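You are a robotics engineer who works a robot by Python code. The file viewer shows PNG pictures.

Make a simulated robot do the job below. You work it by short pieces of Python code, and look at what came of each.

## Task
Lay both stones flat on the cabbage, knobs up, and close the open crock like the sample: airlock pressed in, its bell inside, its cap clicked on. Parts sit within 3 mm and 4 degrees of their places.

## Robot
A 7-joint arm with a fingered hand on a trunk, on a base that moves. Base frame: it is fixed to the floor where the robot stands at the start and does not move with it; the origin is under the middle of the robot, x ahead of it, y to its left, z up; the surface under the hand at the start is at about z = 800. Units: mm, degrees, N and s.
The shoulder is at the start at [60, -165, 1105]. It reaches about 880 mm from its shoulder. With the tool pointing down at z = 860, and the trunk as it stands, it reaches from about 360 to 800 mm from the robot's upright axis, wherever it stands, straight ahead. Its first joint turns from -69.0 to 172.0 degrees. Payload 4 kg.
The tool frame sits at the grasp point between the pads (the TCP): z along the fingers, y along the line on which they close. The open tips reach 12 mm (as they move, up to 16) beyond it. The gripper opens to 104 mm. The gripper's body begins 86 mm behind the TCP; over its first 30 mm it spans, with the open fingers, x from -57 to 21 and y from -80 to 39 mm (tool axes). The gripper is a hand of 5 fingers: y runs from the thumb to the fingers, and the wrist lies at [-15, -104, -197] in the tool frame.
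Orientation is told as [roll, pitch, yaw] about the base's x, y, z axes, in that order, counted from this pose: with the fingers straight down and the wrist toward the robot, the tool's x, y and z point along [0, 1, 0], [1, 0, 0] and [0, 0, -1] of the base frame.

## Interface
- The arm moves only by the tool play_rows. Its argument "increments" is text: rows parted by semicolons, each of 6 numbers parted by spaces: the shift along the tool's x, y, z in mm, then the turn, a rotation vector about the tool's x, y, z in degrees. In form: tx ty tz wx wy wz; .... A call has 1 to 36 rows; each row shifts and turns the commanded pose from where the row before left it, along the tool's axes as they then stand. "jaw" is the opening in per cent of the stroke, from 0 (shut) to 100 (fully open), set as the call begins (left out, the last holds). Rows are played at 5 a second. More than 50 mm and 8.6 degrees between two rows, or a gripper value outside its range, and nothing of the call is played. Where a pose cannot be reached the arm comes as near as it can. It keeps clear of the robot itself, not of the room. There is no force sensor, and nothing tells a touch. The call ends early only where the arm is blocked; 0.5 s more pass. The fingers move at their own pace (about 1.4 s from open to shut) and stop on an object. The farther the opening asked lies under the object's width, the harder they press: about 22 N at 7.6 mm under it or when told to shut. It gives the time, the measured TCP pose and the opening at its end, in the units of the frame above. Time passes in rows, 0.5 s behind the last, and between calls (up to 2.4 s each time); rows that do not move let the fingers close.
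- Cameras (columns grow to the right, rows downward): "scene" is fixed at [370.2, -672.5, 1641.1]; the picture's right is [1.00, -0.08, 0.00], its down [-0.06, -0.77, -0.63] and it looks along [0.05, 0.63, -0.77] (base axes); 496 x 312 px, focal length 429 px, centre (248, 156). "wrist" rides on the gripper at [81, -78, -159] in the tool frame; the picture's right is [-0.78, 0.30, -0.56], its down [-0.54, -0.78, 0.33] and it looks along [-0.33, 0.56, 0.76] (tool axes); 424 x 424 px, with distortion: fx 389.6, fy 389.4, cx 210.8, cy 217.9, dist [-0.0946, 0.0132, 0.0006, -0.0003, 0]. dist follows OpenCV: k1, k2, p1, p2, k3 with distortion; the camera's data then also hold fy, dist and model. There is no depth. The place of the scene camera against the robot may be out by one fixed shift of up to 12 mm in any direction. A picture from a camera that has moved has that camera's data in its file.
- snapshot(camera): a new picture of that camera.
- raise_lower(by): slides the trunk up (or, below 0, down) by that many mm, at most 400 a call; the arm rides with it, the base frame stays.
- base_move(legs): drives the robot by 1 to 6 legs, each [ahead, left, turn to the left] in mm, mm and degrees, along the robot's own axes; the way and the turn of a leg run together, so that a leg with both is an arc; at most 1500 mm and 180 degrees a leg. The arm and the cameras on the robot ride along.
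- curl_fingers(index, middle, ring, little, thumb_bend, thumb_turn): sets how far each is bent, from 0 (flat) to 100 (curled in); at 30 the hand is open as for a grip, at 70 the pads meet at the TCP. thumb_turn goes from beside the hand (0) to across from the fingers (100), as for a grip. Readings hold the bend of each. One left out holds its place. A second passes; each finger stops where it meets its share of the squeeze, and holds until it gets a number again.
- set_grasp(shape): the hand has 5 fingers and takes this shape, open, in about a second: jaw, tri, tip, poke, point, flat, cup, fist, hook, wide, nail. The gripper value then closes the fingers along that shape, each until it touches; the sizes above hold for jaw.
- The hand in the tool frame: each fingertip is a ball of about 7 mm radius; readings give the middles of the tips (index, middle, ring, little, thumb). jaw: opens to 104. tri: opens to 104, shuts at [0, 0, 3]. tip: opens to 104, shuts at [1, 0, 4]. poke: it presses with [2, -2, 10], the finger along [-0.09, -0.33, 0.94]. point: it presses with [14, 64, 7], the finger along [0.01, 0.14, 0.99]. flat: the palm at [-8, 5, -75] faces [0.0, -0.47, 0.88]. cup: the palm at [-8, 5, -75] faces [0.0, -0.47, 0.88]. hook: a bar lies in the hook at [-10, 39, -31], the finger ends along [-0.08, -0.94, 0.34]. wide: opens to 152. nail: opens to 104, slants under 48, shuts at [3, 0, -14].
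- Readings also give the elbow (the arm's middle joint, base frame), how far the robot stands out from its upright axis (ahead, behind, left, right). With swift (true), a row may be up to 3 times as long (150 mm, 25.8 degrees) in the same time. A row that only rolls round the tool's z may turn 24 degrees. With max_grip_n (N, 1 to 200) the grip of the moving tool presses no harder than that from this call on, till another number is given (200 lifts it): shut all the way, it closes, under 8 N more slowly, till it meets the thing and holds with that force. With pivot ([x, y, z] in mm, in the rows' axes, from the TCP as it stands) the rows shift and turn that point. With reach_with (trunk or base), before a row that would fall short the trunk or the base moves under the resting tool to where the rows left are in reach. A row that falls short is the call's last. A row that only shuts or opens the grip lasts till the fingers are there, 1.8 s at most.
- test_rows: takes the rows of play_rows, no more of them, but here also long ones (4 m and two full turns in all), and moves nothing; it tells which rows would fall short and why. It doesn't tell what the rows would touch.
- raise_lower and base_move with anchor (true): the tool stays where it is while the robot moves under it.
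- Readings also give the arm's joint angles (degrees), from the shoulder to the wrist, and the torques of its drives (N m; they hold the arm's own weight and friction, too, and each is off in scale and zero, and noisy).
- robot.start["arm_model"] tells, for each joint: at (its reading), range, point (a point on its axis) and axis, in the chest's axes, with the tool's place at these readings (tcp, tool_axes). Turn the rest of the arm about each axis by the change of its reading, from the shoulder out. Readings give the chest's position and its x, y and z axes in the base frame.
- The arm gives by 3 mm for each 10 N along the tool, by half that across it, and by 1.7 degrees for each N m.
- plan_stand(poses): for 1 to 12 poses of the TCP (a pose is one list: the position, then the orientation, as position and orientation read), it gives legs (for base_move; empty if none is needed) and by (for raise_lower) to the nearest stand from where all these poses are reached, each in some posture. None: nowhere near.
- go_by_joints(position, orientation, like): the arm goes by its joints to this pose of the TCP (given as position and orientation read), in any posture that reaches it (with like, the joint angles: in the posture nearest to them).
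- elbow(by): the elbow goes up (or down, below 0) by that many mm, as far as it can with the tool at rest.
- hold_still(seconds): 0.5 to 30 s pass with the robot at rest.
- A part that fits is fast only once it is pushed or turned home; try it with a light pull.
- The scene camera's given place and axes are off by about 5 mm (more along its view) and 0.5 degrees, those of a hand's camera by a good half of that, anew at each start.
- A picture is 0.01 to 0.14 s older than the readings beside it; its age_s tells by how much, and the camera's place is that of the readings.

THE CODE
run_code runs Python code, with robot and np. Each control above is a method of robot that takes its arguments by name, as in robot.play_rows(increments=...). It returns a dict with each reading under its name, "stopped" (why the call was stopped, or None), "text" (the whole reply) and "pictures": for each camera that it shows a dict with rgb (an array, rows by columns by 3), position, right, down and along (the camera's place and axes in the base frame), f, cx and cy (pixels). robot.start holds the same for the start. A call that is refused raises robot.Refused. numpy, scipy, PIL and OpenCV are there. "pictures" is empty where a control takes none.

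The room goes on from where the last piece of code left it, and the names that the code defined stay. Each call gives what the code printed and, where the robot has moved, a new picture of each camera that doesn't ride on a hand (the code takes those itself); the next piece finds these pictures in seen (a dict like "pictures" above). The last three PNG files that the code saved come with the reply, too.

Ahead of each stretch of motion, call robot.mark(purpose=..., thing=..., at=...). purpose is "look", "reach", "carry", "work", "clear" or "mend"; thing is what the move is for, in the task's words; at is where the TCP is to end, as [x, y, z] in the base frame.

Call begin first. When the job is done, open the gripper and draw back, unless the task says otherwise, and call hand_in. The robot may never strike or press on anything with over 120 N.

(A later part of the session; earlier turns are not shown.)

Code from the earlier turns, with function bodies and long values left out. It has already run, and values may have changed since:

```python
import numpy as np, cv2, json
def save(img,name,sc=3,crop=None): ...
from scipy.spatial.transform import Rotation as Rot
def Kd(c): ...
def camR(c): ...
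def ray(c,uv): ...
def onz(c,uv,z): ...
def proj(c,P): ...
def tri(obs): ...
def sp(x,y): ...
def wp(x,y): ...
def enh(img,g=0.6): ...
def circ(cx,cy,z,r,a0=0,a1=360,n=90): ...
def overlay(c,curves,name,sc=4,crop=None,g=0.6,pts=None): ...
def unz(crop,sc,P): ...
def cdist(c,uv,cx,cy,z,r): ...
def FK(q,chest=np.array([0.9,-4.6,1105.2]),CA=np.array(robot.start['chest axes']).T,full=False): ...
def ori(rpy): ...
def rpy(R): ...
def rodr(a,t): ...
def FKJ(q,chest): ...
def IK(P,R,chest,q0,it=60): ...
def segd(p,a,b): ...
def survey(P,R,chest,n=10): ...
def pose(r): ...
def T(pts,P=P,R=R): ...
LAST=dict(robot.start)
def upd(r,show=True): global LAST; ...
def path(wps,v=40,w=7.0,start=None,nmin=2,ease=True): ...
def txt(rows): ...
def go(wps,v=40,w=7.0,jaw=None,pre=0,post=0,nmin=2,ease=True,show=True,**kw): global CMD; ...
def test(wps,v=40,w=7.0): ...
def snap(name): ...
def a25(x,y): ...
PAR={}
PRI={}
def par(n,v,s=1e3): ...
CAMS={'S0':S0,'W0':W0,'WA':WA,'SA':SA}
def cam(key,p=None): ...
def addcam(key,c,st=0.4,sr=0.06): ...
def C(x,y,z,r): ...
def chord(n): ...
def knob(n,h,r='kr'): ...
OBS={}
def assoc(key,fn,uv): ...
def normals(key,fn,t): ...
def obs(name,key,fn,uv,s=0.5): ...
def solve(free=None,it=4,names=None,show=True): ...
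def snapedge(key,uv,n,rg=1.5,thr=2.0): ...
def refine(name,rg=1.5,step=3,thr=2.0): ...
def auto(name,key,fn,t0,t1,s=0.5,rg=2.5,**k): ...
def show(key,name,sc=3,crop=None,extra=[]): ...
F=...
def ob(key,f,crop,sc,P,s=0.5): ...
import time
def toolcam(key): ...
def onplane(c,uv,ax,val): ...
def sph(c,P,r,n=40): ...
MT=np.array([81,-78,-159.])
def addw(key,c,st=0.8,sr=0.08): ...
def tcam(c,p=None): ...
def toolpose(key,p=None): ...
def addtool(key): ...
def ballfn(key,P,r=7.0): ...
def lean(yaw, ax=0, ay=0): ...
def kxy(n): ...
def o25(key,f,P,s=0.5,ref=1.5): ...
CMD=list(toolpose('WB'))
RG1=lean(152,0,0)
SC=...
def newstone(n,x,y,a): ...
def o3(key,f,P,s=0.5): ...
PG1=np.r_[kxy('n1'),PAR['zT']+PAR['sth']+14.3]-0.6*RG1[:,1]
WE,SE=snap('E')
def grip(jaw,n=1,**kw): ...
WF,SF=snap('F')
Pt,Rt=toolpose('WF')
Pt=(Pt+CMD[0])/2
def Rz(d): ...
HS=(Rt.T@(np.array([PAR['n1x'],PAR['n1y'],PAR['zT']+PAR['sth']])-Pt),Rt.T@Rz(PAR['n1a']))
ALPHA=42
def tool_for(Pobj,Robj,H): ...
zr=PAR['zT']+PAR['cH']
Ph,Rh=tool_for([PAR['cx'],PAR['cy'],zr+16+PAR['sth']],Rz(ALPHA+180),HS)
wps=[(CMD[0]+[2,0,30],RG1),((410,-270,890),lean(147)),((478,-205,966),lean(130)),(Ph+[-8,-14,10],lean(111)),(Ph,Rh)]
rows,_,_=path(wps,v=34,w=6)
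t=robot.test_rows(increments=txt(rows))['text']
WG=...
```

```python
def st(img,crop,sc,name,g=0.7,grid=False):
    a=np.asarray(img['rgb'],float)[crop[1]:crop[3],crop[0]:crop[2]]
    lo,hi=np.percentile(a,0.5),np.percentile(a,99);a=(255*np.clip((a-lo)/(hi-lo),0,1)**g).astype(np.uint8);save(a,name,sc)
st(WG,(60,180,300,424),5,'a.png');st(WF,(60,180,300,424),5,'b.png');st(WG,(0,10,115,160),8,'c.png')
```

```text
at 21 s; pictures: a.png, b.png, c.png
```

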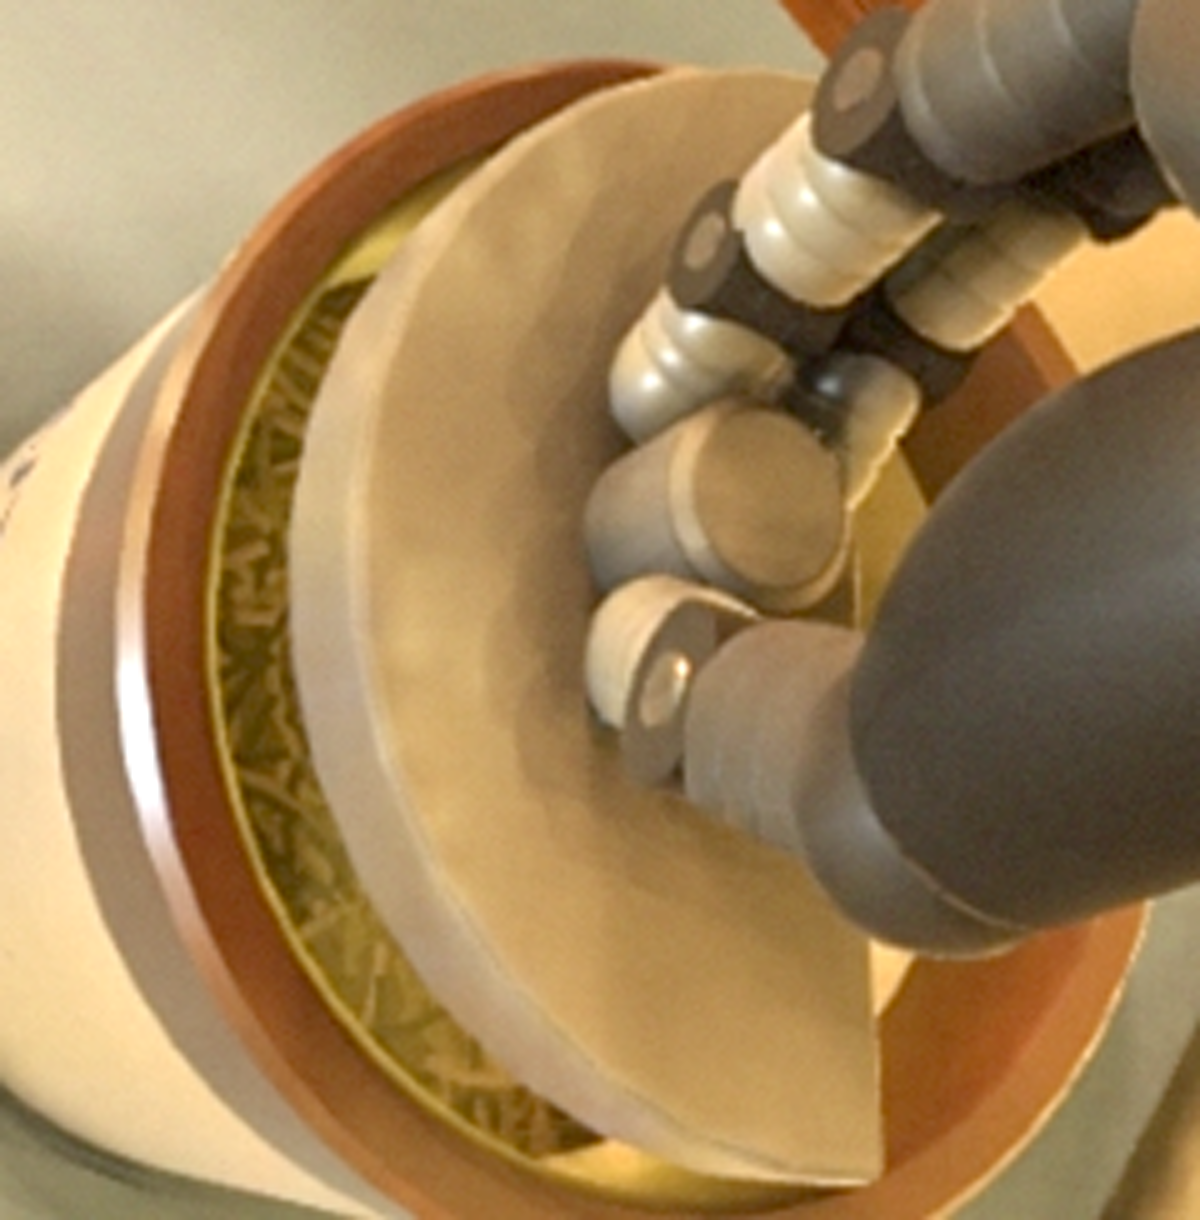

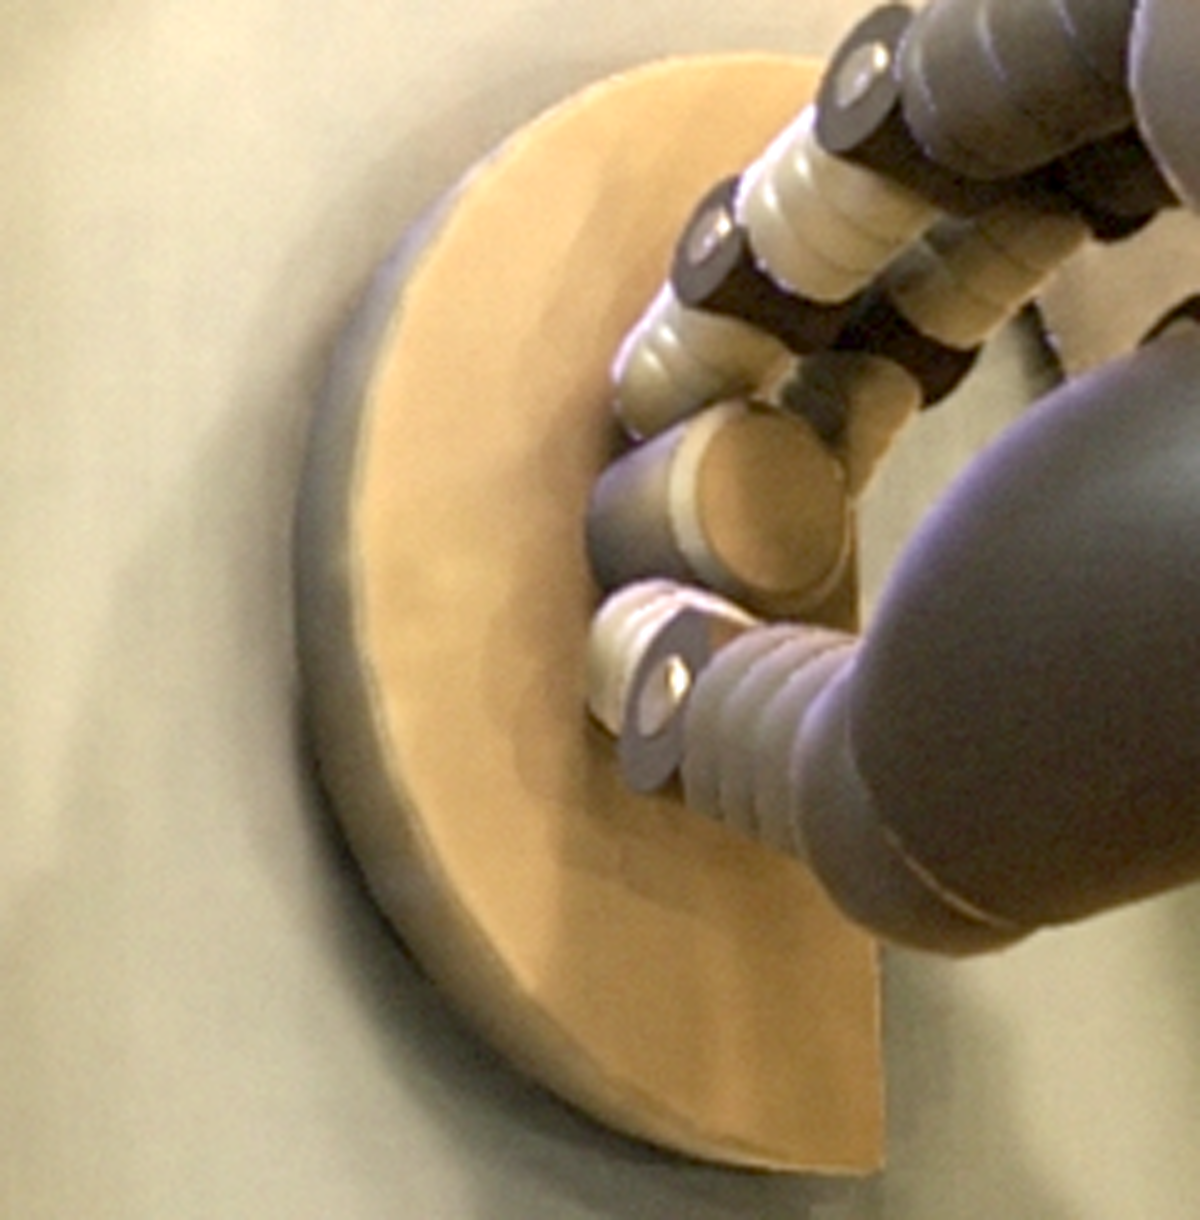

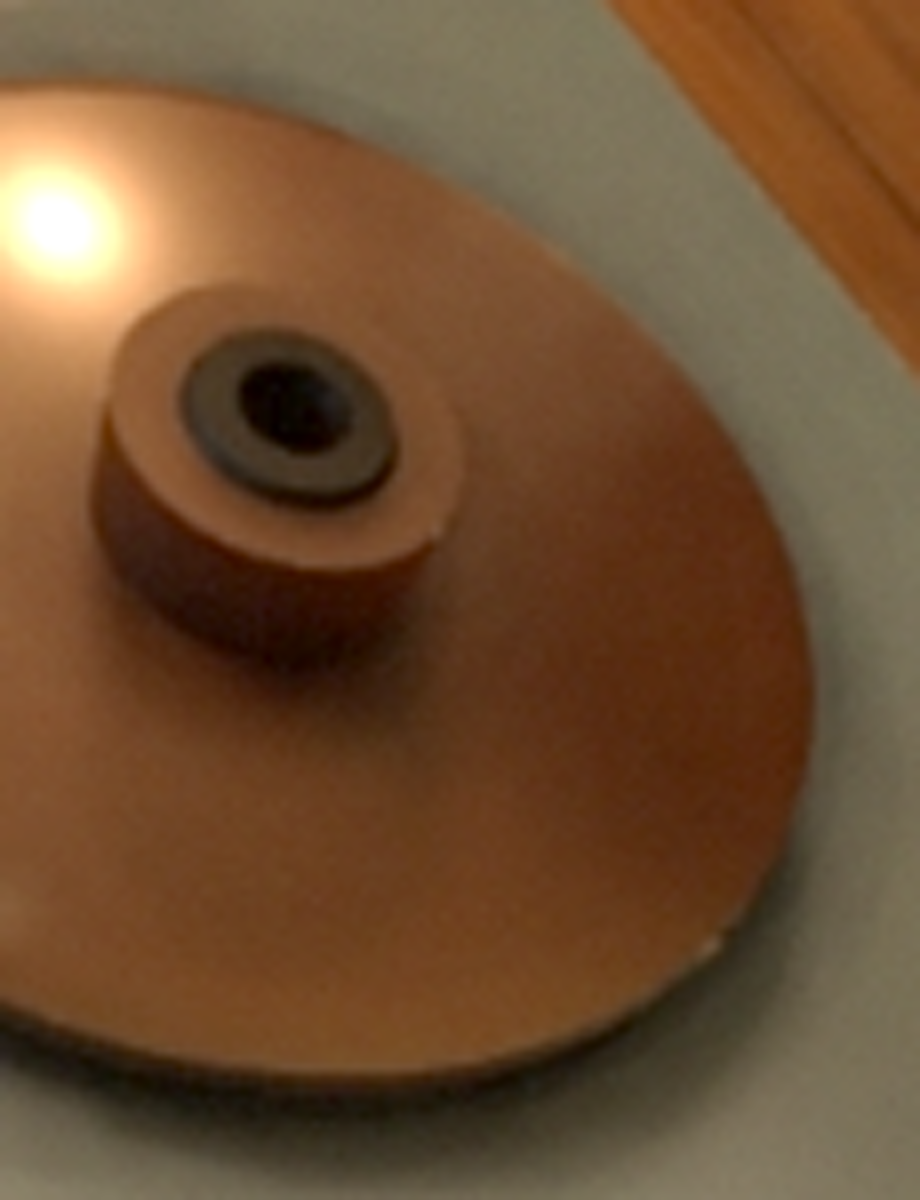

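```python
def body(n,P,R,st=1e3,sr=1e3):
    for k,v in zip('xyz',P): par(n+k,v,st)
    for k in 'xyz': par(n+'r'+k,0,sr)
    BODY[n]=R.copy()
BODY={}
def bpose(n,p=None):
    p=p or PAR;return np.array([p[n+k] for k in 'xyz']),Rot.from_rotvec([p[n+'r'+k] for k in 'xyz'],degrees=True).as_matrix()@BODY[n]
def on(n,f):
    def fn(p,t):
        P,R=bpose(n,p);return f(p,t)@R.T+P
    fn.tr=f.tr;return fn
def lchord(p,t): return np.c_[np.full(len(t),p['ste']),t,np.zeros(len(t))]
lchord.tr=(-70,70)
par('kr2',9);par('kh2',21.5)
SL=dict(top=C(0,0,'-0.8','sRb'),bot=C(0,0,'-sth+0.5','sRb'),ch=lchord,kt=C('kd',0,'kh','kr'),kt2=C('kd',0,'kh2','kr2'),kb=C('kd',0,0,'kn'))
Pg,Rg=toolpose('WG');body('h1',Pg+Rg@HS[0],Rg@HS[1])
body('f1',[PAR['n1x'],PAR['n1y'],PAR['zT']+PAR['sth']],Rz(PAR['n1a']))
PRI['f1z']=(PAR['f1z'],0.3);PRI['f1rx']=(0,.3);PRI['f1ry']=(0,.3)
c=(60,180)
def ob2(key,n,f,L,crop,sc,P,s=0.5): obs(key+n+f,key,on(n,L[f]),unz(crop,sc,P),s)
ob2('WG','h1','top',SL,c,5,[(800,75),(720,66),(660,72),(590,95),(520,135)])
ob2('WG','h1','bot',SL,c,5,[(345,320),(305,420),(290,550),(305,700),(360,830),(450,970),(560,1100),(680,1160)])
ob2('WG','h1','ch',SL,c,5,[(870,950),(876,1040),(882,1160)])
ob2('WG','h1','kt',SL,c,5,[(690,420),(668,480),(685,550),(740,600),(790,610),(835,585)])
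ob2('WG','h1','kt2',SL,c,5,[(730,412),(698,460),(700,520),(740,575),(790,588),(830,560),(842,510),(825,450)])
ob2('WG','h1','kb',SL,c,5,[(600,478),(585,520),(592,570)])
ob2('WF','f1','top',SL,c,5,[(810,60),(730,52),(660,60),(590,85),(520,128)])
ob2('WF','f1','bot',SL,c,5,[(345,320),(308,420),(295,550),(305,700),(352,830)],.8)
ob2('WF','f1','ch',SL,c,5,[(880,950),(882,1040),(884,1150)])
ob2('WF','f1','kt',SL,c,5,[(690,422),(668,480),(685,552),(740,602),(790,612),(838,585)])
ob2('WF','f1','kt2',SL,c,5,[(730,415),(698,460),(700,520),(740,578),(790,592),(833,562),(845,510),(827,450)])
ob2('WF','f1','kb',SL,c,5,[(602,478),(587,520),(594,570)])
# rim model: outer chamfer foot, flat top, inner chamfer
par('cc',2.0,1);par('cRf',73);par('cci',1.2,0.7)
F['rimo']=C('cx','cy','zT+cH-cc','cR');F['rimf']=C('cx','cy','zT+cH','cRf');F['rimi2']=C('cx','cy','zT+cH-cci','cRi');PAR['cRt']=67
ob('WG','rimo',c,5,[(150,400),(122,520),(115,650),(130,790),(175,920),(250,1060),(370,1200)])
ob('WG','rimf',c,5,[(200,340),(160,460),(145,600),(160,780),(210,930),(290,1080),(420,1210)],.8)
ob('WG','rimi',c,5,[(290,315),(230,440),(205,600),(215,760),(270,900),(370,1060),(500,1165)])
ob('WG','rimi2',c,5,[(290,335),(240,440),(216,600),(228,760),(283,900),(380,1048),(510,1158)])
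obs('WGrimo2','WG',F['rimo'],unz(c,5,[(1148,910),(1120,1000),(1050,1110),(950,1205)]))
obs('WGrimo3','WG',F['rimo'],unz(c,5,[(250,240),(340,150),(450,88),(560,60),(640,62)]),.8)
ob('WG','band',c,5,[(135,370),(85,480),(56,650),(75,810),(140,970),(230,1100),(340,1200)])
ob('WG','bandi',c,5,[(335,275),(400,210),(480,152)])
obs('WGbandi2','WG',F['bandi'],unz(c,5,[(900,440),(925,500)]));obs('WGbandi3','WG',F['bandi'],unz(c,5,[(910,960),(880,1015)]))
o3('WG','foot',[(120,900),(103,980),(112,1070),(160,1170),(230,1228)])
for k in('S0rim','WArim'): OBS[k]['fn']=F['rimo'];OBS[k]['s']=0.8
for k in('S0rimi','WArimi'): OBS[k]['s']=0.8
for k in('WBs1','WCn1','WDn1','WDn1c','WCn1c','WAmcapt'): OBS[k]['s']=1.0
solve(it=2,show=False)
for k in [k for k in OBS if k[:2] in('WF','WG') and k not in('WGrimi2','WGrimf','WFf1bot')]: refine(k,1.0)
solve(it=2)
P,R=bpose('h1');print('held',P,'normal',R[:,2],np.degrees(np.arccos(R[2,2])),'yaw',np.degrees(np.arctan2(R[1,0],R[0,0])),'tool',toolpose('WG')[0],CMD[0])
show('WG','a.png',5,(20,180,300,424))
```

```text
htx=0.95(0.46)  hrx=-0.31(0.09)  stx=5.51(2.26)  srx=-0.40(0.12)  hty=1.47(0.52)  hry=-0.16(0.07)  sty=0.57(1.99)  sry=-0.09(0.15)  htz=-0.14(0.94)  hrz=0.20(0.11)  stz=9.70(3.20)  srz=-0.03(0.12)  wf=0.00(0.00)  sf=0.00(0.00)  zT=762.54(1.11)  cx=574.38(0.82)  cy=-53.15(0.98)  cR=75.55(0.28)  cH=154.91(0.57)  cB=121.49(0.38)  cRi=65.90(0.28)  cBi=119.10(0.51)  cC=94.13(0.84)  cRt=66.95(0.31)  mx=330.13(0.62)  my=-133.08(0.72)  mL=159.01(0.64)  mLR=75.75(0.34)  s1x=425.02(0.50)  s1y=-247.06(0.60)  s1a=-97.42(0.19)  sR=62.71(0.23)  ste=1.84(0.21)  sth=14.48(0.41)  kd=27.89(0.27)  kr=10.71(0.05)  kh=19.28(0.31)  px=633.99(0.89)  py=-219.35(0.93)  pR=21.31(0.13)  pH=22.45(0.40)  bx=452.25(0.71)  by=-106.21(0.93)  bR=12.37(0.22)  bH=42.96(0.82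)  mP=240.98(0.71)  s2x=689.52(1.32)  s2y=22.95(1.48)  s2a=8.15(1.09)  fr=6.93(0.30)  sRb=62.64(0.36)  n1x=387.71(0.53)  n1y=-249.25(0.62)  n1a=-94.13(0.23)  kn=9.10(0.17)  kr2=8.88(0.06)  kh2=20.84(0.33)  h1x=573.18(0.84)  h1y=-53.77(1.04)  h1z=947.11(1.09)  h1rx=-3.04(0.29)  h1ry=-0.72(0.27)  h1rz=-2.81(0.36)  f1x=387.97(0.98)  f1y=-249.51(1.08)  f1z=777.21(0.30)  f1rx=-0.28(0.24)  f1ry=-0.36(0.19)  f1rz=-1.43(0.35)  cc=1.92(0.44)  cRf=74.24(0.37)  cci=0.70(0.58)
S0rim:0.48  S0foot:0.14  S0band:0.16  S0rimi:0.53  S0bandi:0.09  S0cab:0.59  S0mband:0.22  S0mfoot:0.21  S0mlid:0.40  S0mcapt:0.33  S0mcapb:0.33  S0bt:0.30  S0bb:0.62  S0s2:0.33  S0s2c:0.65  S0k2b:0.37  S0k2t:0.43  S0pt:0.29  S0pb:0.60  S0s1c:0.21  S0s1:0.16  S0k1t:0.51  W0pt:0.27  W0pb:0.15  WAs1c:0.14  WAs1:0.26  WAs1b:0.37  WAk1t:0.50  WAk1b:0.50  WAmfoot:0.20  WAmband:0.25  WAmlid:0.50  WAmcapb:0.19  WAmcapt:1.39  WAbt:0.39  WAbb:0.53  WAfoot:0.11  WAband:0.23  WArim:0.39  WArimi:0.53  WAbandi:0.11  WAcab:0.97  WApt:0.74  W0bpt:0.26  W0bpb:0.28  TAi:0.32  TAm:0.45  WBs1:0.91  WBs1c:0.20  WBk1t:0.74  WBmfoot:0.21  WBmband:0.13  WBfoot:0.13  WDn1:0.51  WDn1c:0.58  WDn1kt:0.35  WDn1kb:0.30  WDmband:0.21  WDmfoot:0.13  WCn1:0.54  WCn1c:0.62  WCn1kt:0.42  WCn1kb:0.43  WCmfoot:0.15  WCmband:0.14  WGh1top:0.45  WGh1bot:0.23  WGh1ch:0.49  WGh1kt:0.26  WGh1kt2:0.54  WGh1kb:0.99  WFf1top:0.17  WFf1bot:0.71  WFf1ch:0.23  WFf1kt:0.39  WFf1kt2:0.45  WFf1kb:0.39  WGrimo:0.72  WGrimf:1.42  WGrimi:0.24  WGrimi2:0.69  WGrimo2:0.94  WGrimo3:0.73  WGband:2.40  WGbandi:0.90  WGbandi2:0.62  WGbandi3:0.15  WGfoot:0.20
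held [573.18 -53.77 947.11] normal [-0.01  0.06  1.  ] 3.472023390195111 yaw -140.95686783250355 tool [552.1  -71.53 961.72] [553.43 -72.23 964.9 ]
at 21 s; pictures: a.png
```

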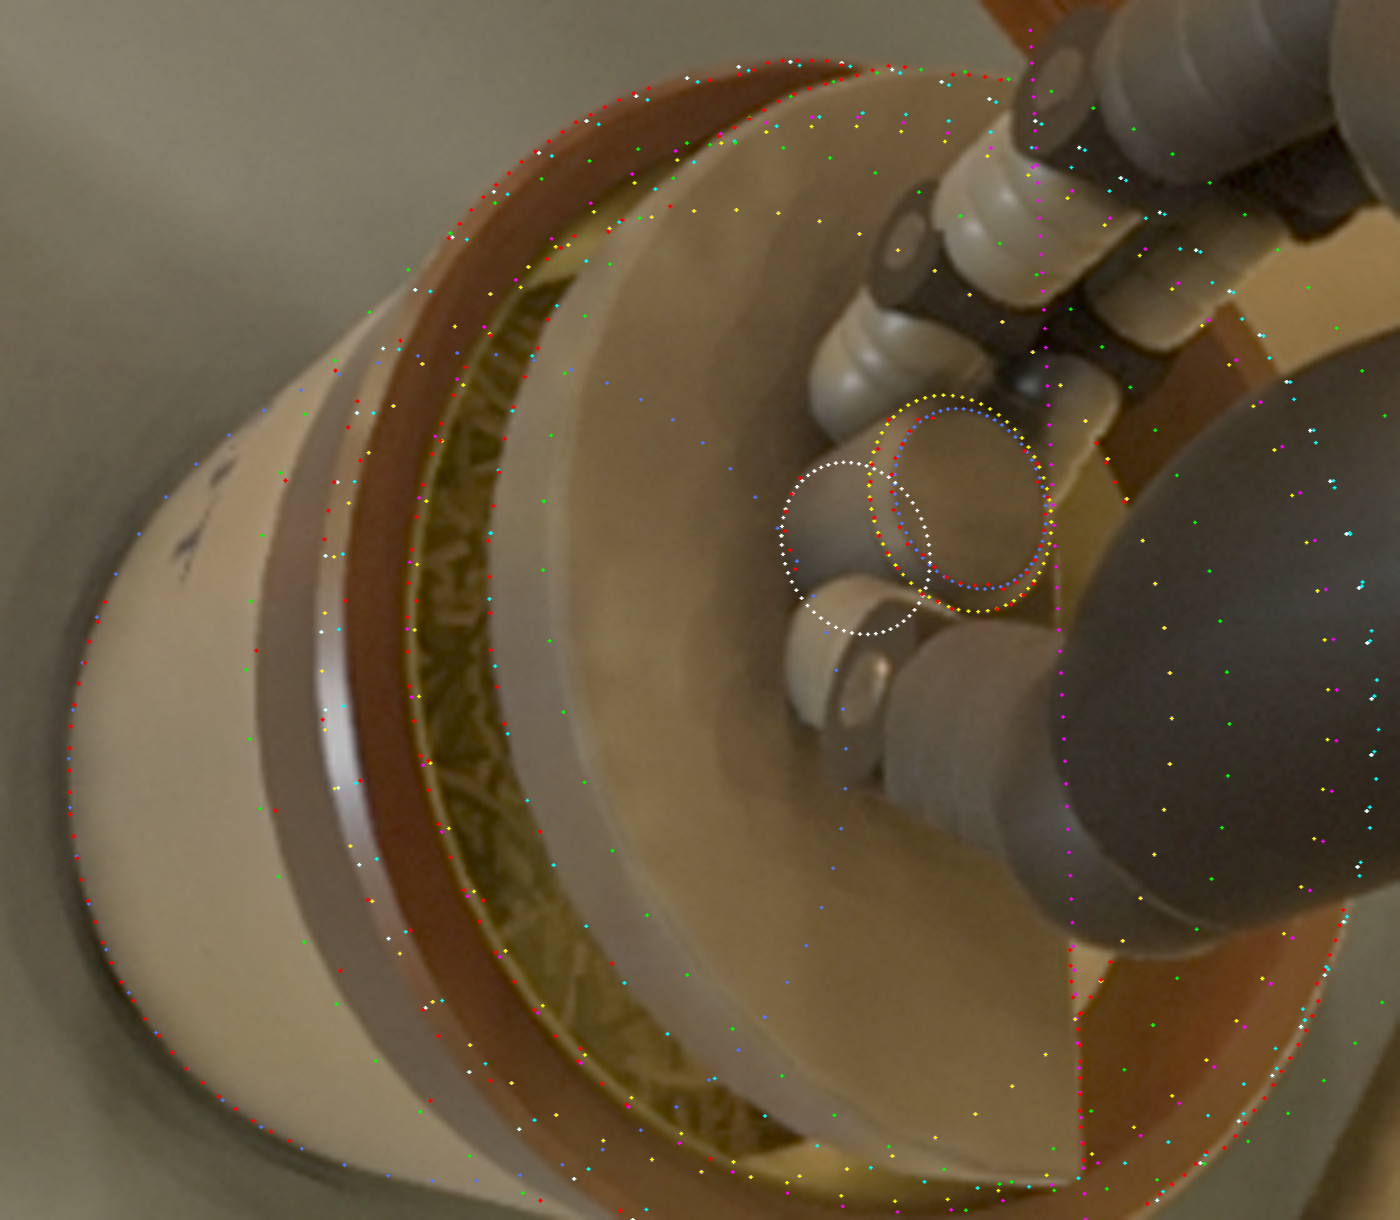

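```python
class TD(dict):
    def __init__(s,d): super().__init__(d);s.used=set()
    def __getitem__(s,k): v=dict.__getitem__(s,k);s.used.add(k);return v
def solve(free=None,it=8,names=None,show=True,res=True):
    O={k:o for k,o in OBS.items() if names is None or k in names}
    def rfun(o,p,c=None): return ((proj(c or cam(o['key'],p),o['fn'](p,o['t']))-o['uv'])*o['n']).sum(1)
    for n in range(it):
        used=set()
        for o in O.values():
            o['t']=assoc(o['key'],o['fn'],o['uv']);o['n']=normals(o['key'],o['fn'],o['t'])
            p=TD(PAR);cam(o['key'],p);o['dc']=set(p.used);p=TD(PAR);o['fn'](p,o['t']);o['df']=set(p.used);used|=o['dc']|o['df']
        fr=[k for k in (free or PAR) if k in used];ix={k:i for i,k in enumerate(fr)}
        H=np.diag([1/PRI[k][1]**2 for k in fr]);g=np.array([(PAR[k]-PRI[k][0])/PRI[k][1]**2 for k in fr]);cc={}
        def gc(key,k=None):
            if (key,k) not in cc:
                p=dict(PAR)
                if k: p[k]+=1e-4
                cc[key,k]=cam(key,p)
            return cc[key,k]
        for o in O.values():
            r0=rfun(o,PAR,gc(o['key']));o['r']=r0;ks=[k for k in o['dc']|o['df'] if k in ix];J=[]
            for k in ks:
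                p=dict(PAR);p[k]+=1e-4;J.append((rfun(o,p,gc(o['key'],k if k in o['dc'] else None))-r0)/1e-4)
            if not ks: continue
            J=np.array(J);w=1/o['s']**2/np.sqrt(1+(r0/o['s'])**2/2.25);i=[ix[k] for k in ks]
            H[np.ix_(i,i)]+=(J*w)@J.T;g[i]+=(J*w)@r0
        d=-np.linalg.solve(H+1e-4*np.eye(len(fr)),g);d*=min(1,15/np.abs(d).max())
        for k,x in zip(fr,d): PAR[k]+=float(x)
        if np.abs(d).max()<0.02: break
    sd=np.sqrt(np.diag(np.linalg.inv(H)))
    if show:
        print(n,'  '.join('%s=%.2f(%.2f)'%(k,PAR[k],e) for k,e in zip(fr,sd) if '_' not in k and (show is True or any(k.startswith(s) for s in show))))
        if res: print('  '.join('%s:%.2f'%(k,np.sqrt(np.mean(o['r']**2))) for k,o in O.items() if (res is True and np.sqrt(np.mean(o['r']**2))>0.55) or (res is not True and k.startswith(res))))
par('cfz',2,1.5);par('cRF',75,3);par('cRB',75,3)
F['foot']=C('cx','cy','zT+cfz','cRF');F['mfoot']=C('mx','my','zT+cfz','cRF');F['band']=C('cx','cy','zT+cB','cRB');F['mband']=C('mx','my','zT+cB','cRB')
for k,o in OBS.items():
    for f in('mfoot','mband','foot','band'):
        if k==o['key']+f: o['fn']=F[f]
c=(60,180)
ob('WG','rimo',c,5,[(150,400),(122,520),(115,650),(130,790),(175,920),(250,1060),(370,1200)],.8)
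ob('WG','rimf',c,5,[(200,340),(160,460),(145,600),(160,780),(210,930),(290,1080),(420,1210)],.8)
ob('WG','band',c,5,[(135,370),(85,480),(56,650),(75,810),(140,970),(230,1100),(340,1200)])
ob('WG','bandi',c,5,[(335,275),(400,210),(480,152)])
ob('WG','rimi2',c,5,[(290,335),(240,440),(216,600),(228,760),(283,900),(380,1048),(510,1158)])
t0=time.time();solve(it=12,res='WG');print(time.time()-t0)
def show(key,name,sc=3,crop=None,extra=[],only=None):
    O=[o for k,o in OBS.items() if o['key']==key and (only is None or any(s in k for s in only))]
    cur=[]
    for o in O:
        t=assoc(key,o['fn'],o['uv'])
        if o['fn'].tr==(0,360): t=np.degrees(np.unwrap(np.radians(t)))
        cur.append(o['fn'](PAR,np.linspace(t.min(),t.max(),40)))
    overlay(cam(key),cur+extra,name,sc,crop,pts=np.concatenate([o['uv'] for o in O]) if O else None)
show('WG','a.png',5,(20,180,300,424))
```

```text
4 htx=-0.16(0.49)  hrx=-0.17(0.09)  stx=4.84(2.22)  srx=-0.20(0.12)  hty=2.08(0.53)  hry=0.12(0.08)  sty=3.13(2.06)  sry=-0.04(0.14)  htz=-1.38(0.96)  hrz=0.13(0.11)  stz=6.06(3.23)  srz=-0.13(0.12)  wf=0.00(0.00)  sf=0.00(0.00)  zT=761.39(1.17)  cx=575.06(0.83)  cy=-53.40(0.98)  cR=76.61(0.28)  cH=157.81(0.82)  cB=122.66(0.69)  cRi=66.37(0.30)  cBi=122.22(0.80)  cC=97.19(1.03)  cRt=67.47(0.31)  mx=330.02(0.62)  my=-134.25(0.72)  mL=162.29(0.87)  mLR=75.68(0.33)  s1x=425.92(0.51)  s1y=-246.81(0.60)  s1a=-97.38(0.19)  sR=63.07(0.24)  ste=1.84(0.20)  sth=14.86(0.50)  kd=28.09(0.27)  kr=10.78(0.05)  kh=19.23(0.30)  px=636.07(0.94)  py=-218.50(0.96)  pR=21.41(0.13)  pH=22.56(0.38)  bx=453.58(0.75)  by=-104.89(0.97)  bR=12.41(0.21)  bH=43.52(0.80)  mP=243.73(0.90)  s2x=691.86(1.35)  s2y=26.01(1.53)  s2a=7.99(1.09)  fr=7.05(0.30)  sRb=62.94(0.36)  n1x=387.79(0.54)  n1y=-248.85(0.63)  n1a=-94.14(0.23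)  kn=9.15(0.17)  kr2=8.95(0.06)  kh2=20.82(0.32)  h1x=573.47(0.85)  h1y=-54.11(1.05)  h1z=949.18(1.10)  h1rx=-2.67(0.29)  h1ry=-0.80(0.27)  h1rz=-2.77(0.37)  f1x=388.35(0.98)  f1y=-249.56(1.08)  f1z=777.21(0.30)  f1rx=-0.26(0.24)  f1ry=-0.25(0.20)  f1rz=-1.37(0.35)  cc=2.31(0.44)  cRf=74.86(0.36)  cci=0.89(0.60)  cfz=2.62(0.66)  cRF=74.65(0.30)  cRB=74.44(0.29)
WGh1top:0.45  WGh1bot:0.23  WGh1ch:0.49  WGh1kt:0.26  WGh1kt2:0.54  WGh1kb:0.92  WGrimo:1.06  WGrimf:1.23  WGrimi:0.20  WGrimi2:0.61  WGrimo2:0.96  WGrimo3:0.61  WGband:1.27  WGbandi:7.46  WGbandi2:0.11  WGbandi3:0.15  WGfoot:0.09
3.0108227729797363
at 21 s; pictures: a.png
```

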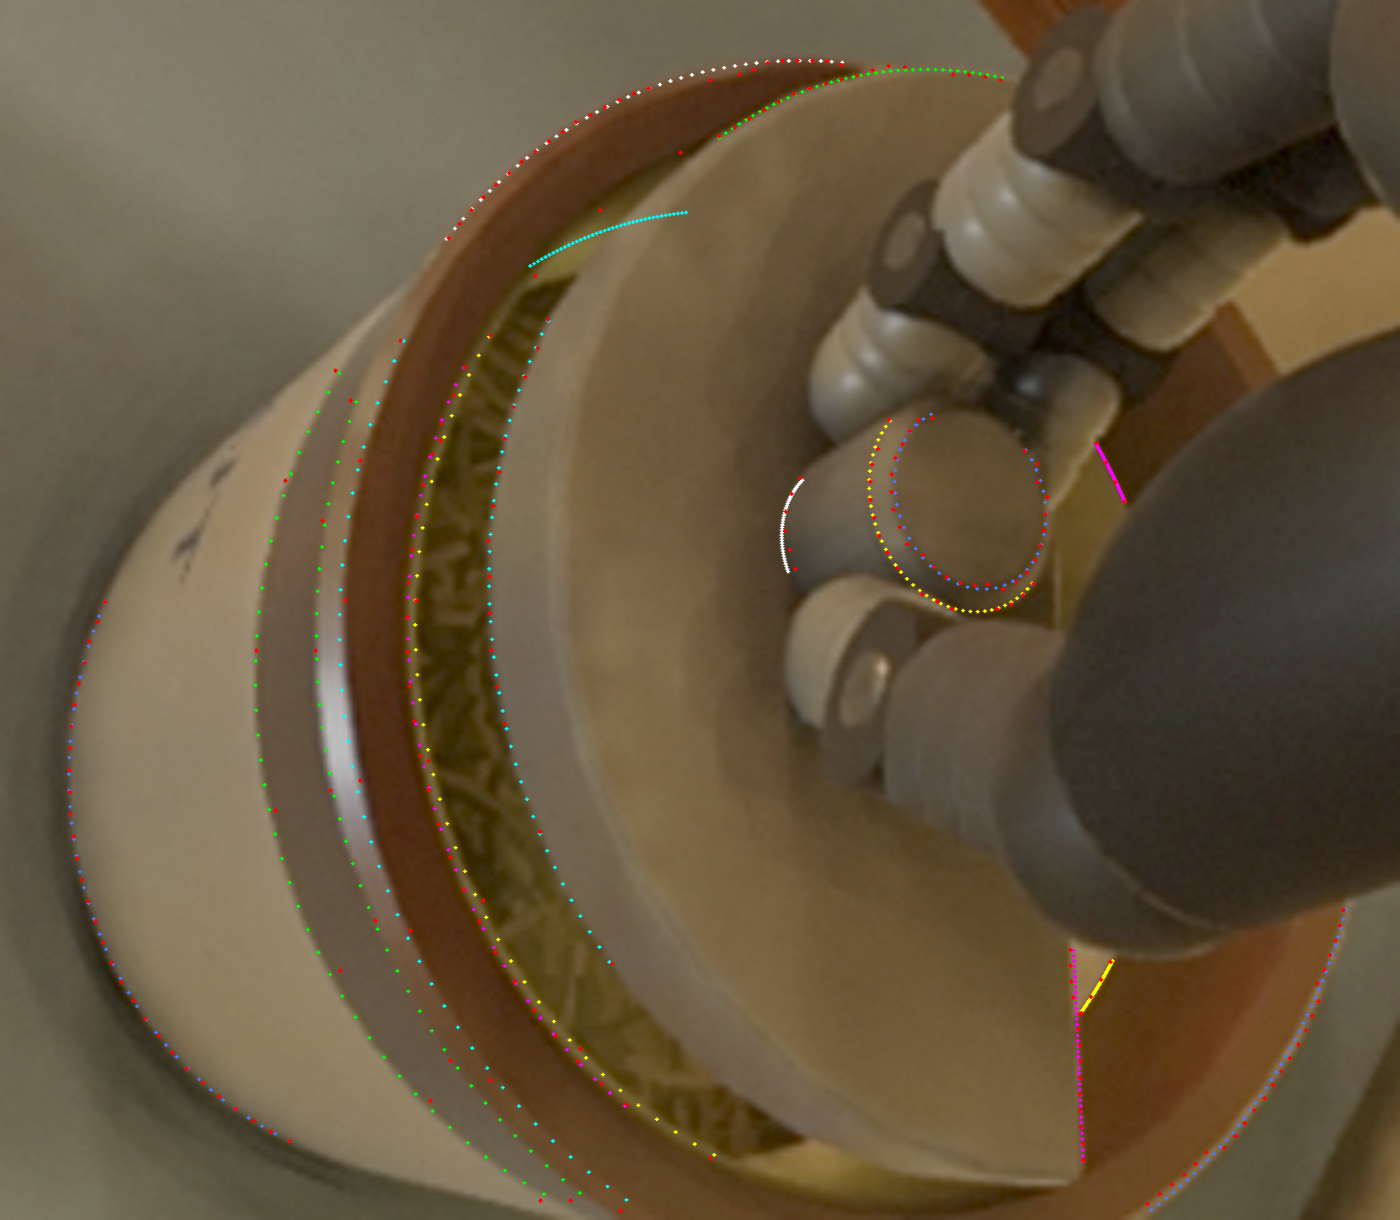

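```python
for k in('WGbandi','WGrimf','WGrimi2'): OBS.pop(k)
OBS['WGrimo']['s']=1.5;refine('WGband',2.0)
solve(it=8,res='WG',show=('c','zT','h','sR','sth'))
addtool('WG');addtool('WF');addtool('WE')
Pc,Rc=toolpose('WC')
X,e=tri([(cam('WC'),unz((0,0),3,(548,1050))),(cam(SC),unz((170,190),7,(727,517)))]);print('thumb IP bolt',Rc.T@(X-Pc),e)
tg=cam('TWG')
for x in(8,10): print('IP now',onplane(tg,unz((60,180),5,(665,690)),0,x))
for x in(16,18): print('DIP,PIP now',onplane(tg,unz((60,180),5,(703,240)),0,x),onplane(tg,unz((60,180),5,(858,78)),0,x))
def caps(a,b,r,n=6): return [sph(tg,np.array(a)+(np.array(b)-np.array(a))*t,r) for t in np.linspace(0,1,n)]
overlay(tg,[sph(tg,[0,-14.6,1.9],7.5),sph(tg,[0,-31,-18],8.5),sph(tg,[0,-37,-32],9),sph(tg,[0,-43,-47],11),sph(tg,[-1,-40,-65],15)],'a.png',5,(140,220,340,400))
Pe,Re=toolpose('WF');sc_=cam(SF);TT=lambda p:np.array(p)@Re.T+Pe
overlay(sc_,[sph(sc_,TT([0,-14.6,1.9]),7.5),sph(sc_,TT([0,-31,-18]),8.5),sph(sc_,TT([0,-37,-32]),9),sph(sc_,TT([0,-43,-47]),11)],'b.png',14,(215,235,290,295))
```

```text
2 htx=-0.12(0.49)  hrx=-0.16(0.10)  hty=2.12(0.53)  hry=0.12(0.08)  htz=-1.15(0.96)  hrz=0.14(0.11)  zT=761.50(1.17)  cx=574.96(0.83)  cy=-53.48(0.98)  cR=76.41(0.28)  cH=157.52(0.82)  cB=122.60(0.69)  cRi=65.92(0.45)  cBi=122.68(0.86)  cC=97.68(1.08)  cRt=67.21(0.31)  sR=63.04(0.24)  sth=14.84(0.50)  sRb=62.91(0.36)  h1x=573.48(0.85)  h1y=-54.03(1.05)  h1z=949.15(1.10)  h1rx=-2.69(0.29)  h1ry=-0.77(0.27)  h1rz=-2.77(0.37)  cc=1.79(0.47)  cfz=2.61(0.66)  cRF=74.55(0.30)  cRB=74.35(0.29)
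WGh1top:0.45  WGh1bot:0.23  WGh1ch:0.49  WGh1kt:0.26  WGh1kt2:0.54  WGh1kb:0.92  WGrimo:1.16  WGrimi:0.17  WGrimo2:0.95  WGrimo3:0.59  WGband:0.10  WGbandi2:0.12  WGbandi3:0.10  WGfoot:0.09
thumb IP bolt [  7.96 -39.71 -18.42] [array([3.32, 2.  ]), array([-0.4 ,  0.67])]
IP now [  8.   -24.12 -14.28]
IP now [ 10.   -25.68 -18.28]
DIP,PIP now [16.   22.91 -4.96] [ 16.    34.11 -26.18]
DIP,PIP now [18.   19.7  -9.75] [ 18.    30.55 -30.31]
at 21 s; pictures: a.png, b.png
```

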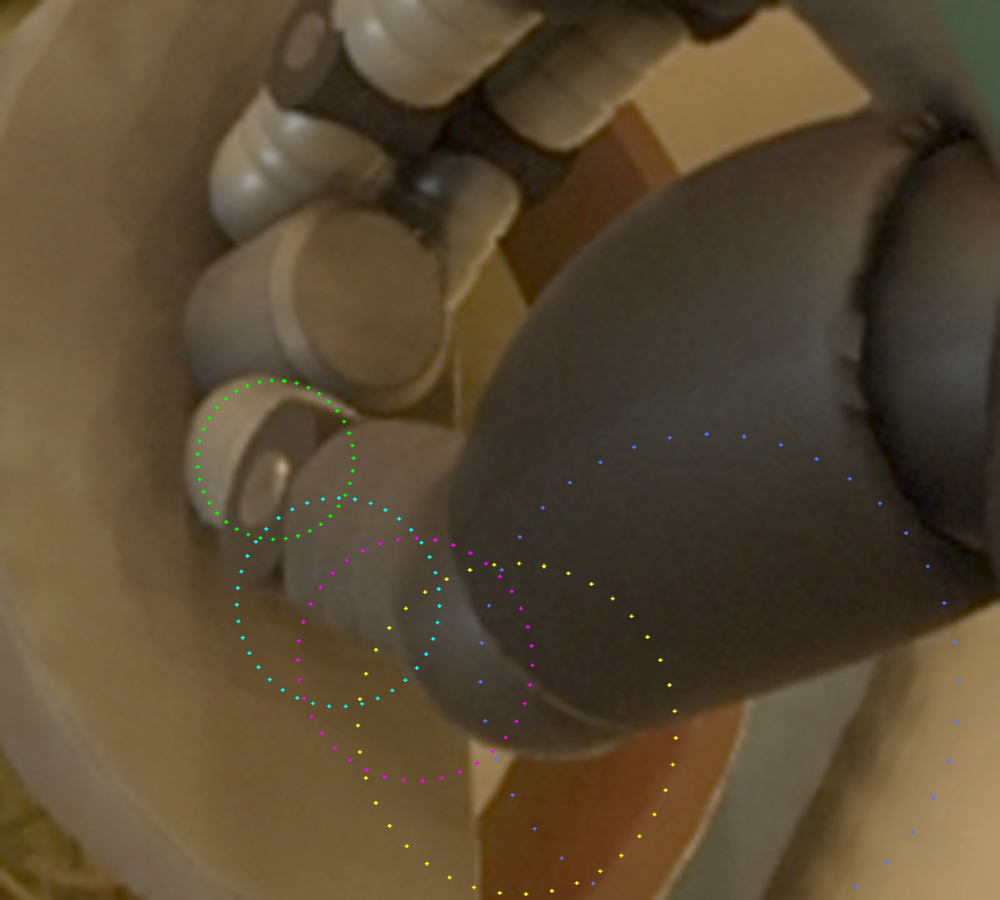

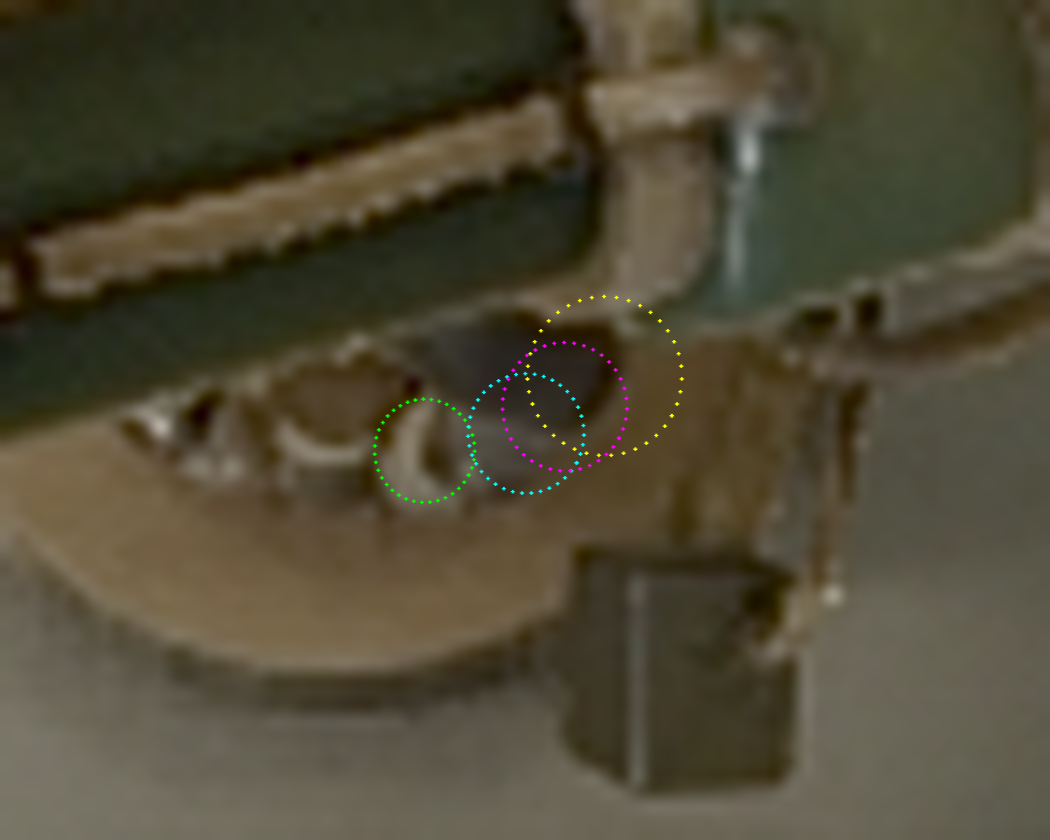

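```python
def held(n,key):
    Pt,Rt=toolpose(key);P,R=bpose(n);return Rt.T@(P-Pt),Rt.T@R
def yawof(R): return np.degrees(np.arctan2(R[1,0],R[0,0]))
HS=held('h1','WG');CMD=list(toolpose('WG'))
Y1=yawof(bpose('h1')[1]);u=Rz(Y1)[:,0]
zc=PAR['zT']+PAR['cC']+PAR['sth'];C0=np.array([PAR['cx'],PAR['cy'],0])+0.4*u
p1=tool_for(C0+[0,0,PAR['zT']+PAR['cH']+PAR['sth']+5],Rz(Y1),HS);p2=tool_for(C0+[0,0,zc],Rz(Y1),HS)
print(p1[0],p2[0],rpy(p2[1]))
robot.mark(purpose='carry',thing='near stone',at=p2[0].round().tolist())
go([p1,p2],v=9,w=1.5)
WH,SH=snap('H');addw('WH',WH)
def heldcurves(key,H,L,ks):
    Pt,Rt=toolpose(key);return [(L[k](PAR,np.linspace(*L[k].tr,70))@H[1].T+H[0])@Rt.T+Pt for k in ks]
def cur(*ks): return [F[k](PAR,np.linspace(*F[k].tr,90)) for k in ks]
overlay(cam('WH'),heldcurves('WH',HS,SL,('top','ch','kt2'))+cur('rimi','rimo','cab'),'a.png',4,(60,120,360,424));save(enh(SH),'b.png',8,(265,95,385,215))
```

```text
[553.44 -72.1  952.67] [553.44 -72.1  887.84] [ -0.11  -2.54 108.16]
stopped None | pos [553.2, -71.6, 891.6] ori [-0.4, -2.4, 108.3] w 12.9 | q [49.8, 26.1, -51.5, 64.8, 89.8, -83.5, -84.6] elbow [305.7, -303.6, 1102.7] chest [4.0, -2.8, 1295.9]
   tips [[9.6, 11.8, 4.6], [-7.3, 12.6, 3.8], [-25.3, -3.9, -65.3], [-36.5, -5.9, -70.2], [-0.2, -14.6, 1.6]] bend [66.0, 65.0, 100.0, 100.0, 64.0, 100.0] tq [16.24, -0.35, 4.25, 2.71, 0.47, 0.04, 0.04]
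   err [-0.24  0.5   3.76] [-0.04 -0.32  0.13]
at 24 s; pictures: scene, a.png, b.png
```

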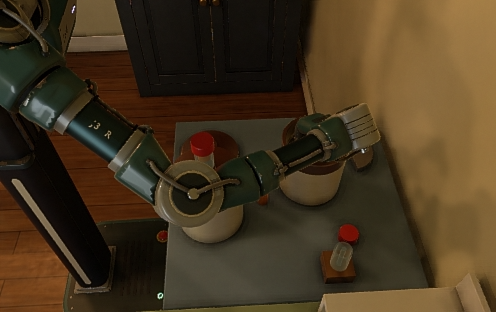

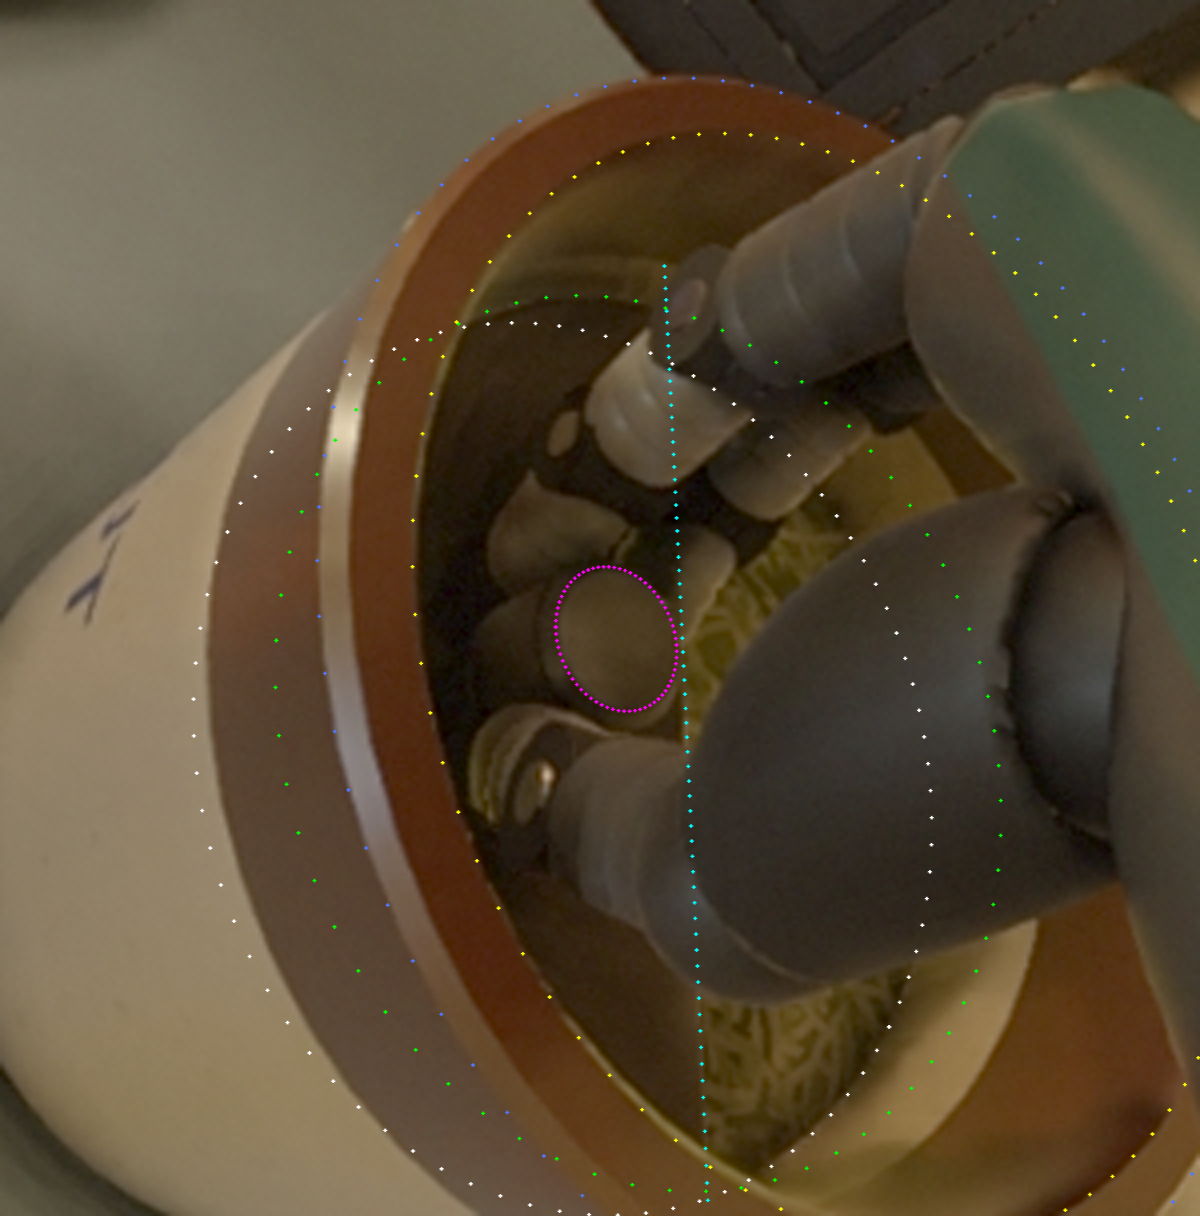

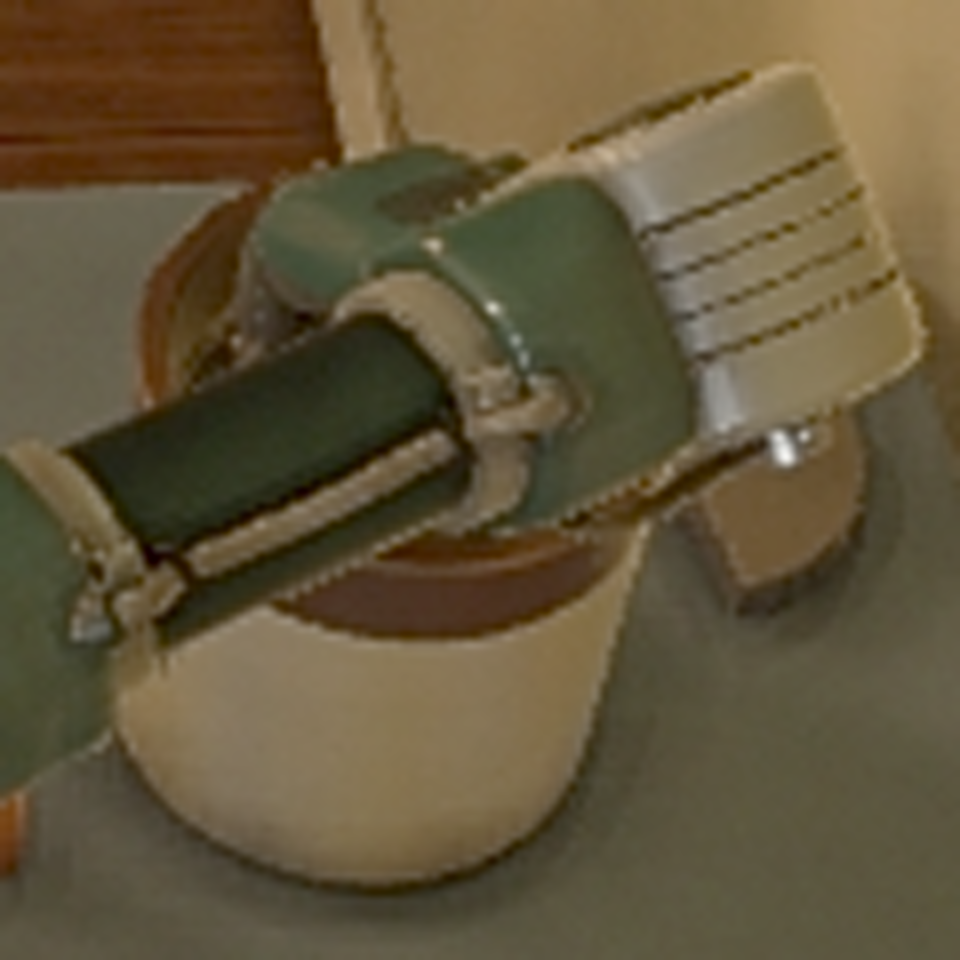

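```python
def autoarc(name,key,f,uvs,rg=2.5,s=0.5):
    fn=F[f] if isinstance(f,str) else f
    obs(name,key,fn,uvs,s);refine(name,rg)
c=(60,120)
ob('WH','band',c,4,[(300,345),(240,460),(208,640),(230,840),(320,1050),(470,1208)])
ob('WH','bandi',c,4,[(1036,925),(1010,1010),(940,1110),(830,1200)])
obs('WHbandi2','WH',F['bandi'],unz(c,4,[(915,432),(955,495)]))
ob('WH','rimi',c,4,[(465,300),(425,420),(415,560),(435,740),(490,900),(570,1030),(680,1145)],.8)
ob('WH','rimo',c,4,[(440,180),(540,105),(660,73),(780,85),(880,130)],.8)
ob('WH','cab',c,4,[(900,975),(890,1040),(830,1120),(770,1168)],1)
solve(it=4,show=False)
for k in('WHband','WHbandi','WHbandi2','WHrimo'):refine(k,1.5)
solve(it=6,res='WH',show=('c','zT','hr','ht'))
print(toolpose('WH')[0],CAMS['WH']['P'],CMD[0])
for k in('WE','WG','WH'): print(k,CAMS[k]['raw'][2],CAMS[k]['raw'][0]-CAMS[k]['R']@MT)
print(FK(LAST['joint angles'],np.array(LAST['chest position']),np.array(LAST['chest axes']).T)[0],FK([54.4, 28.8, -50.7, 74.2, 89.8, -89.0, -74.0],np.array(LAST['chest position']),np.array(LAST['chest axes']).T)[0])
st(WH,(140,170,330,424),5,'a.png',0.5)
```

```text
2 htx=-0.12(0.47)  hrx=-0.18(0.09)  hty=2.05(0.51)  hry=0.12(0.08)  htz=-1.21(0.92)  hrz=0.12(0.10)  zT=761.44(1.13)  cx=575.00(0.68)  cy=-53.27(0.85)  cR=76.49(0.25)  cH=157.31(0.78)  cB=122.67(0.67)  cRi=65.77(0.27)  cBi=122.77(0.75)  cC=98.29(0.89)  cRt=67.28(0.28)  cc=1.54(0.42)  cfz=2.59(0.66)  cRF=74.62(0.29)  cRB=74.45(0.26)
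WHband:0.15  WHbandi:0.13  WHbandi2:0.12  WHrimi:0.78  WHrimo:0.32  WHcab:1.60
[554.04 -71.62 890.99] [553.96 -71.41 891.06] [553.44 -72.1  887.84]
WE [ 386.1 -277.9  791.7] [ 386.45 -276.8   793.57]
WG [552.  -72.1 963.3] [552.91 -71.98 964.24]
WH [553.2 -71.6 891.6] [554.71 -71.22 890.53]
[554.13 -67.45 891.41] [551.07 -68.19 964.64]
at 24 s; pictures: a.png
```

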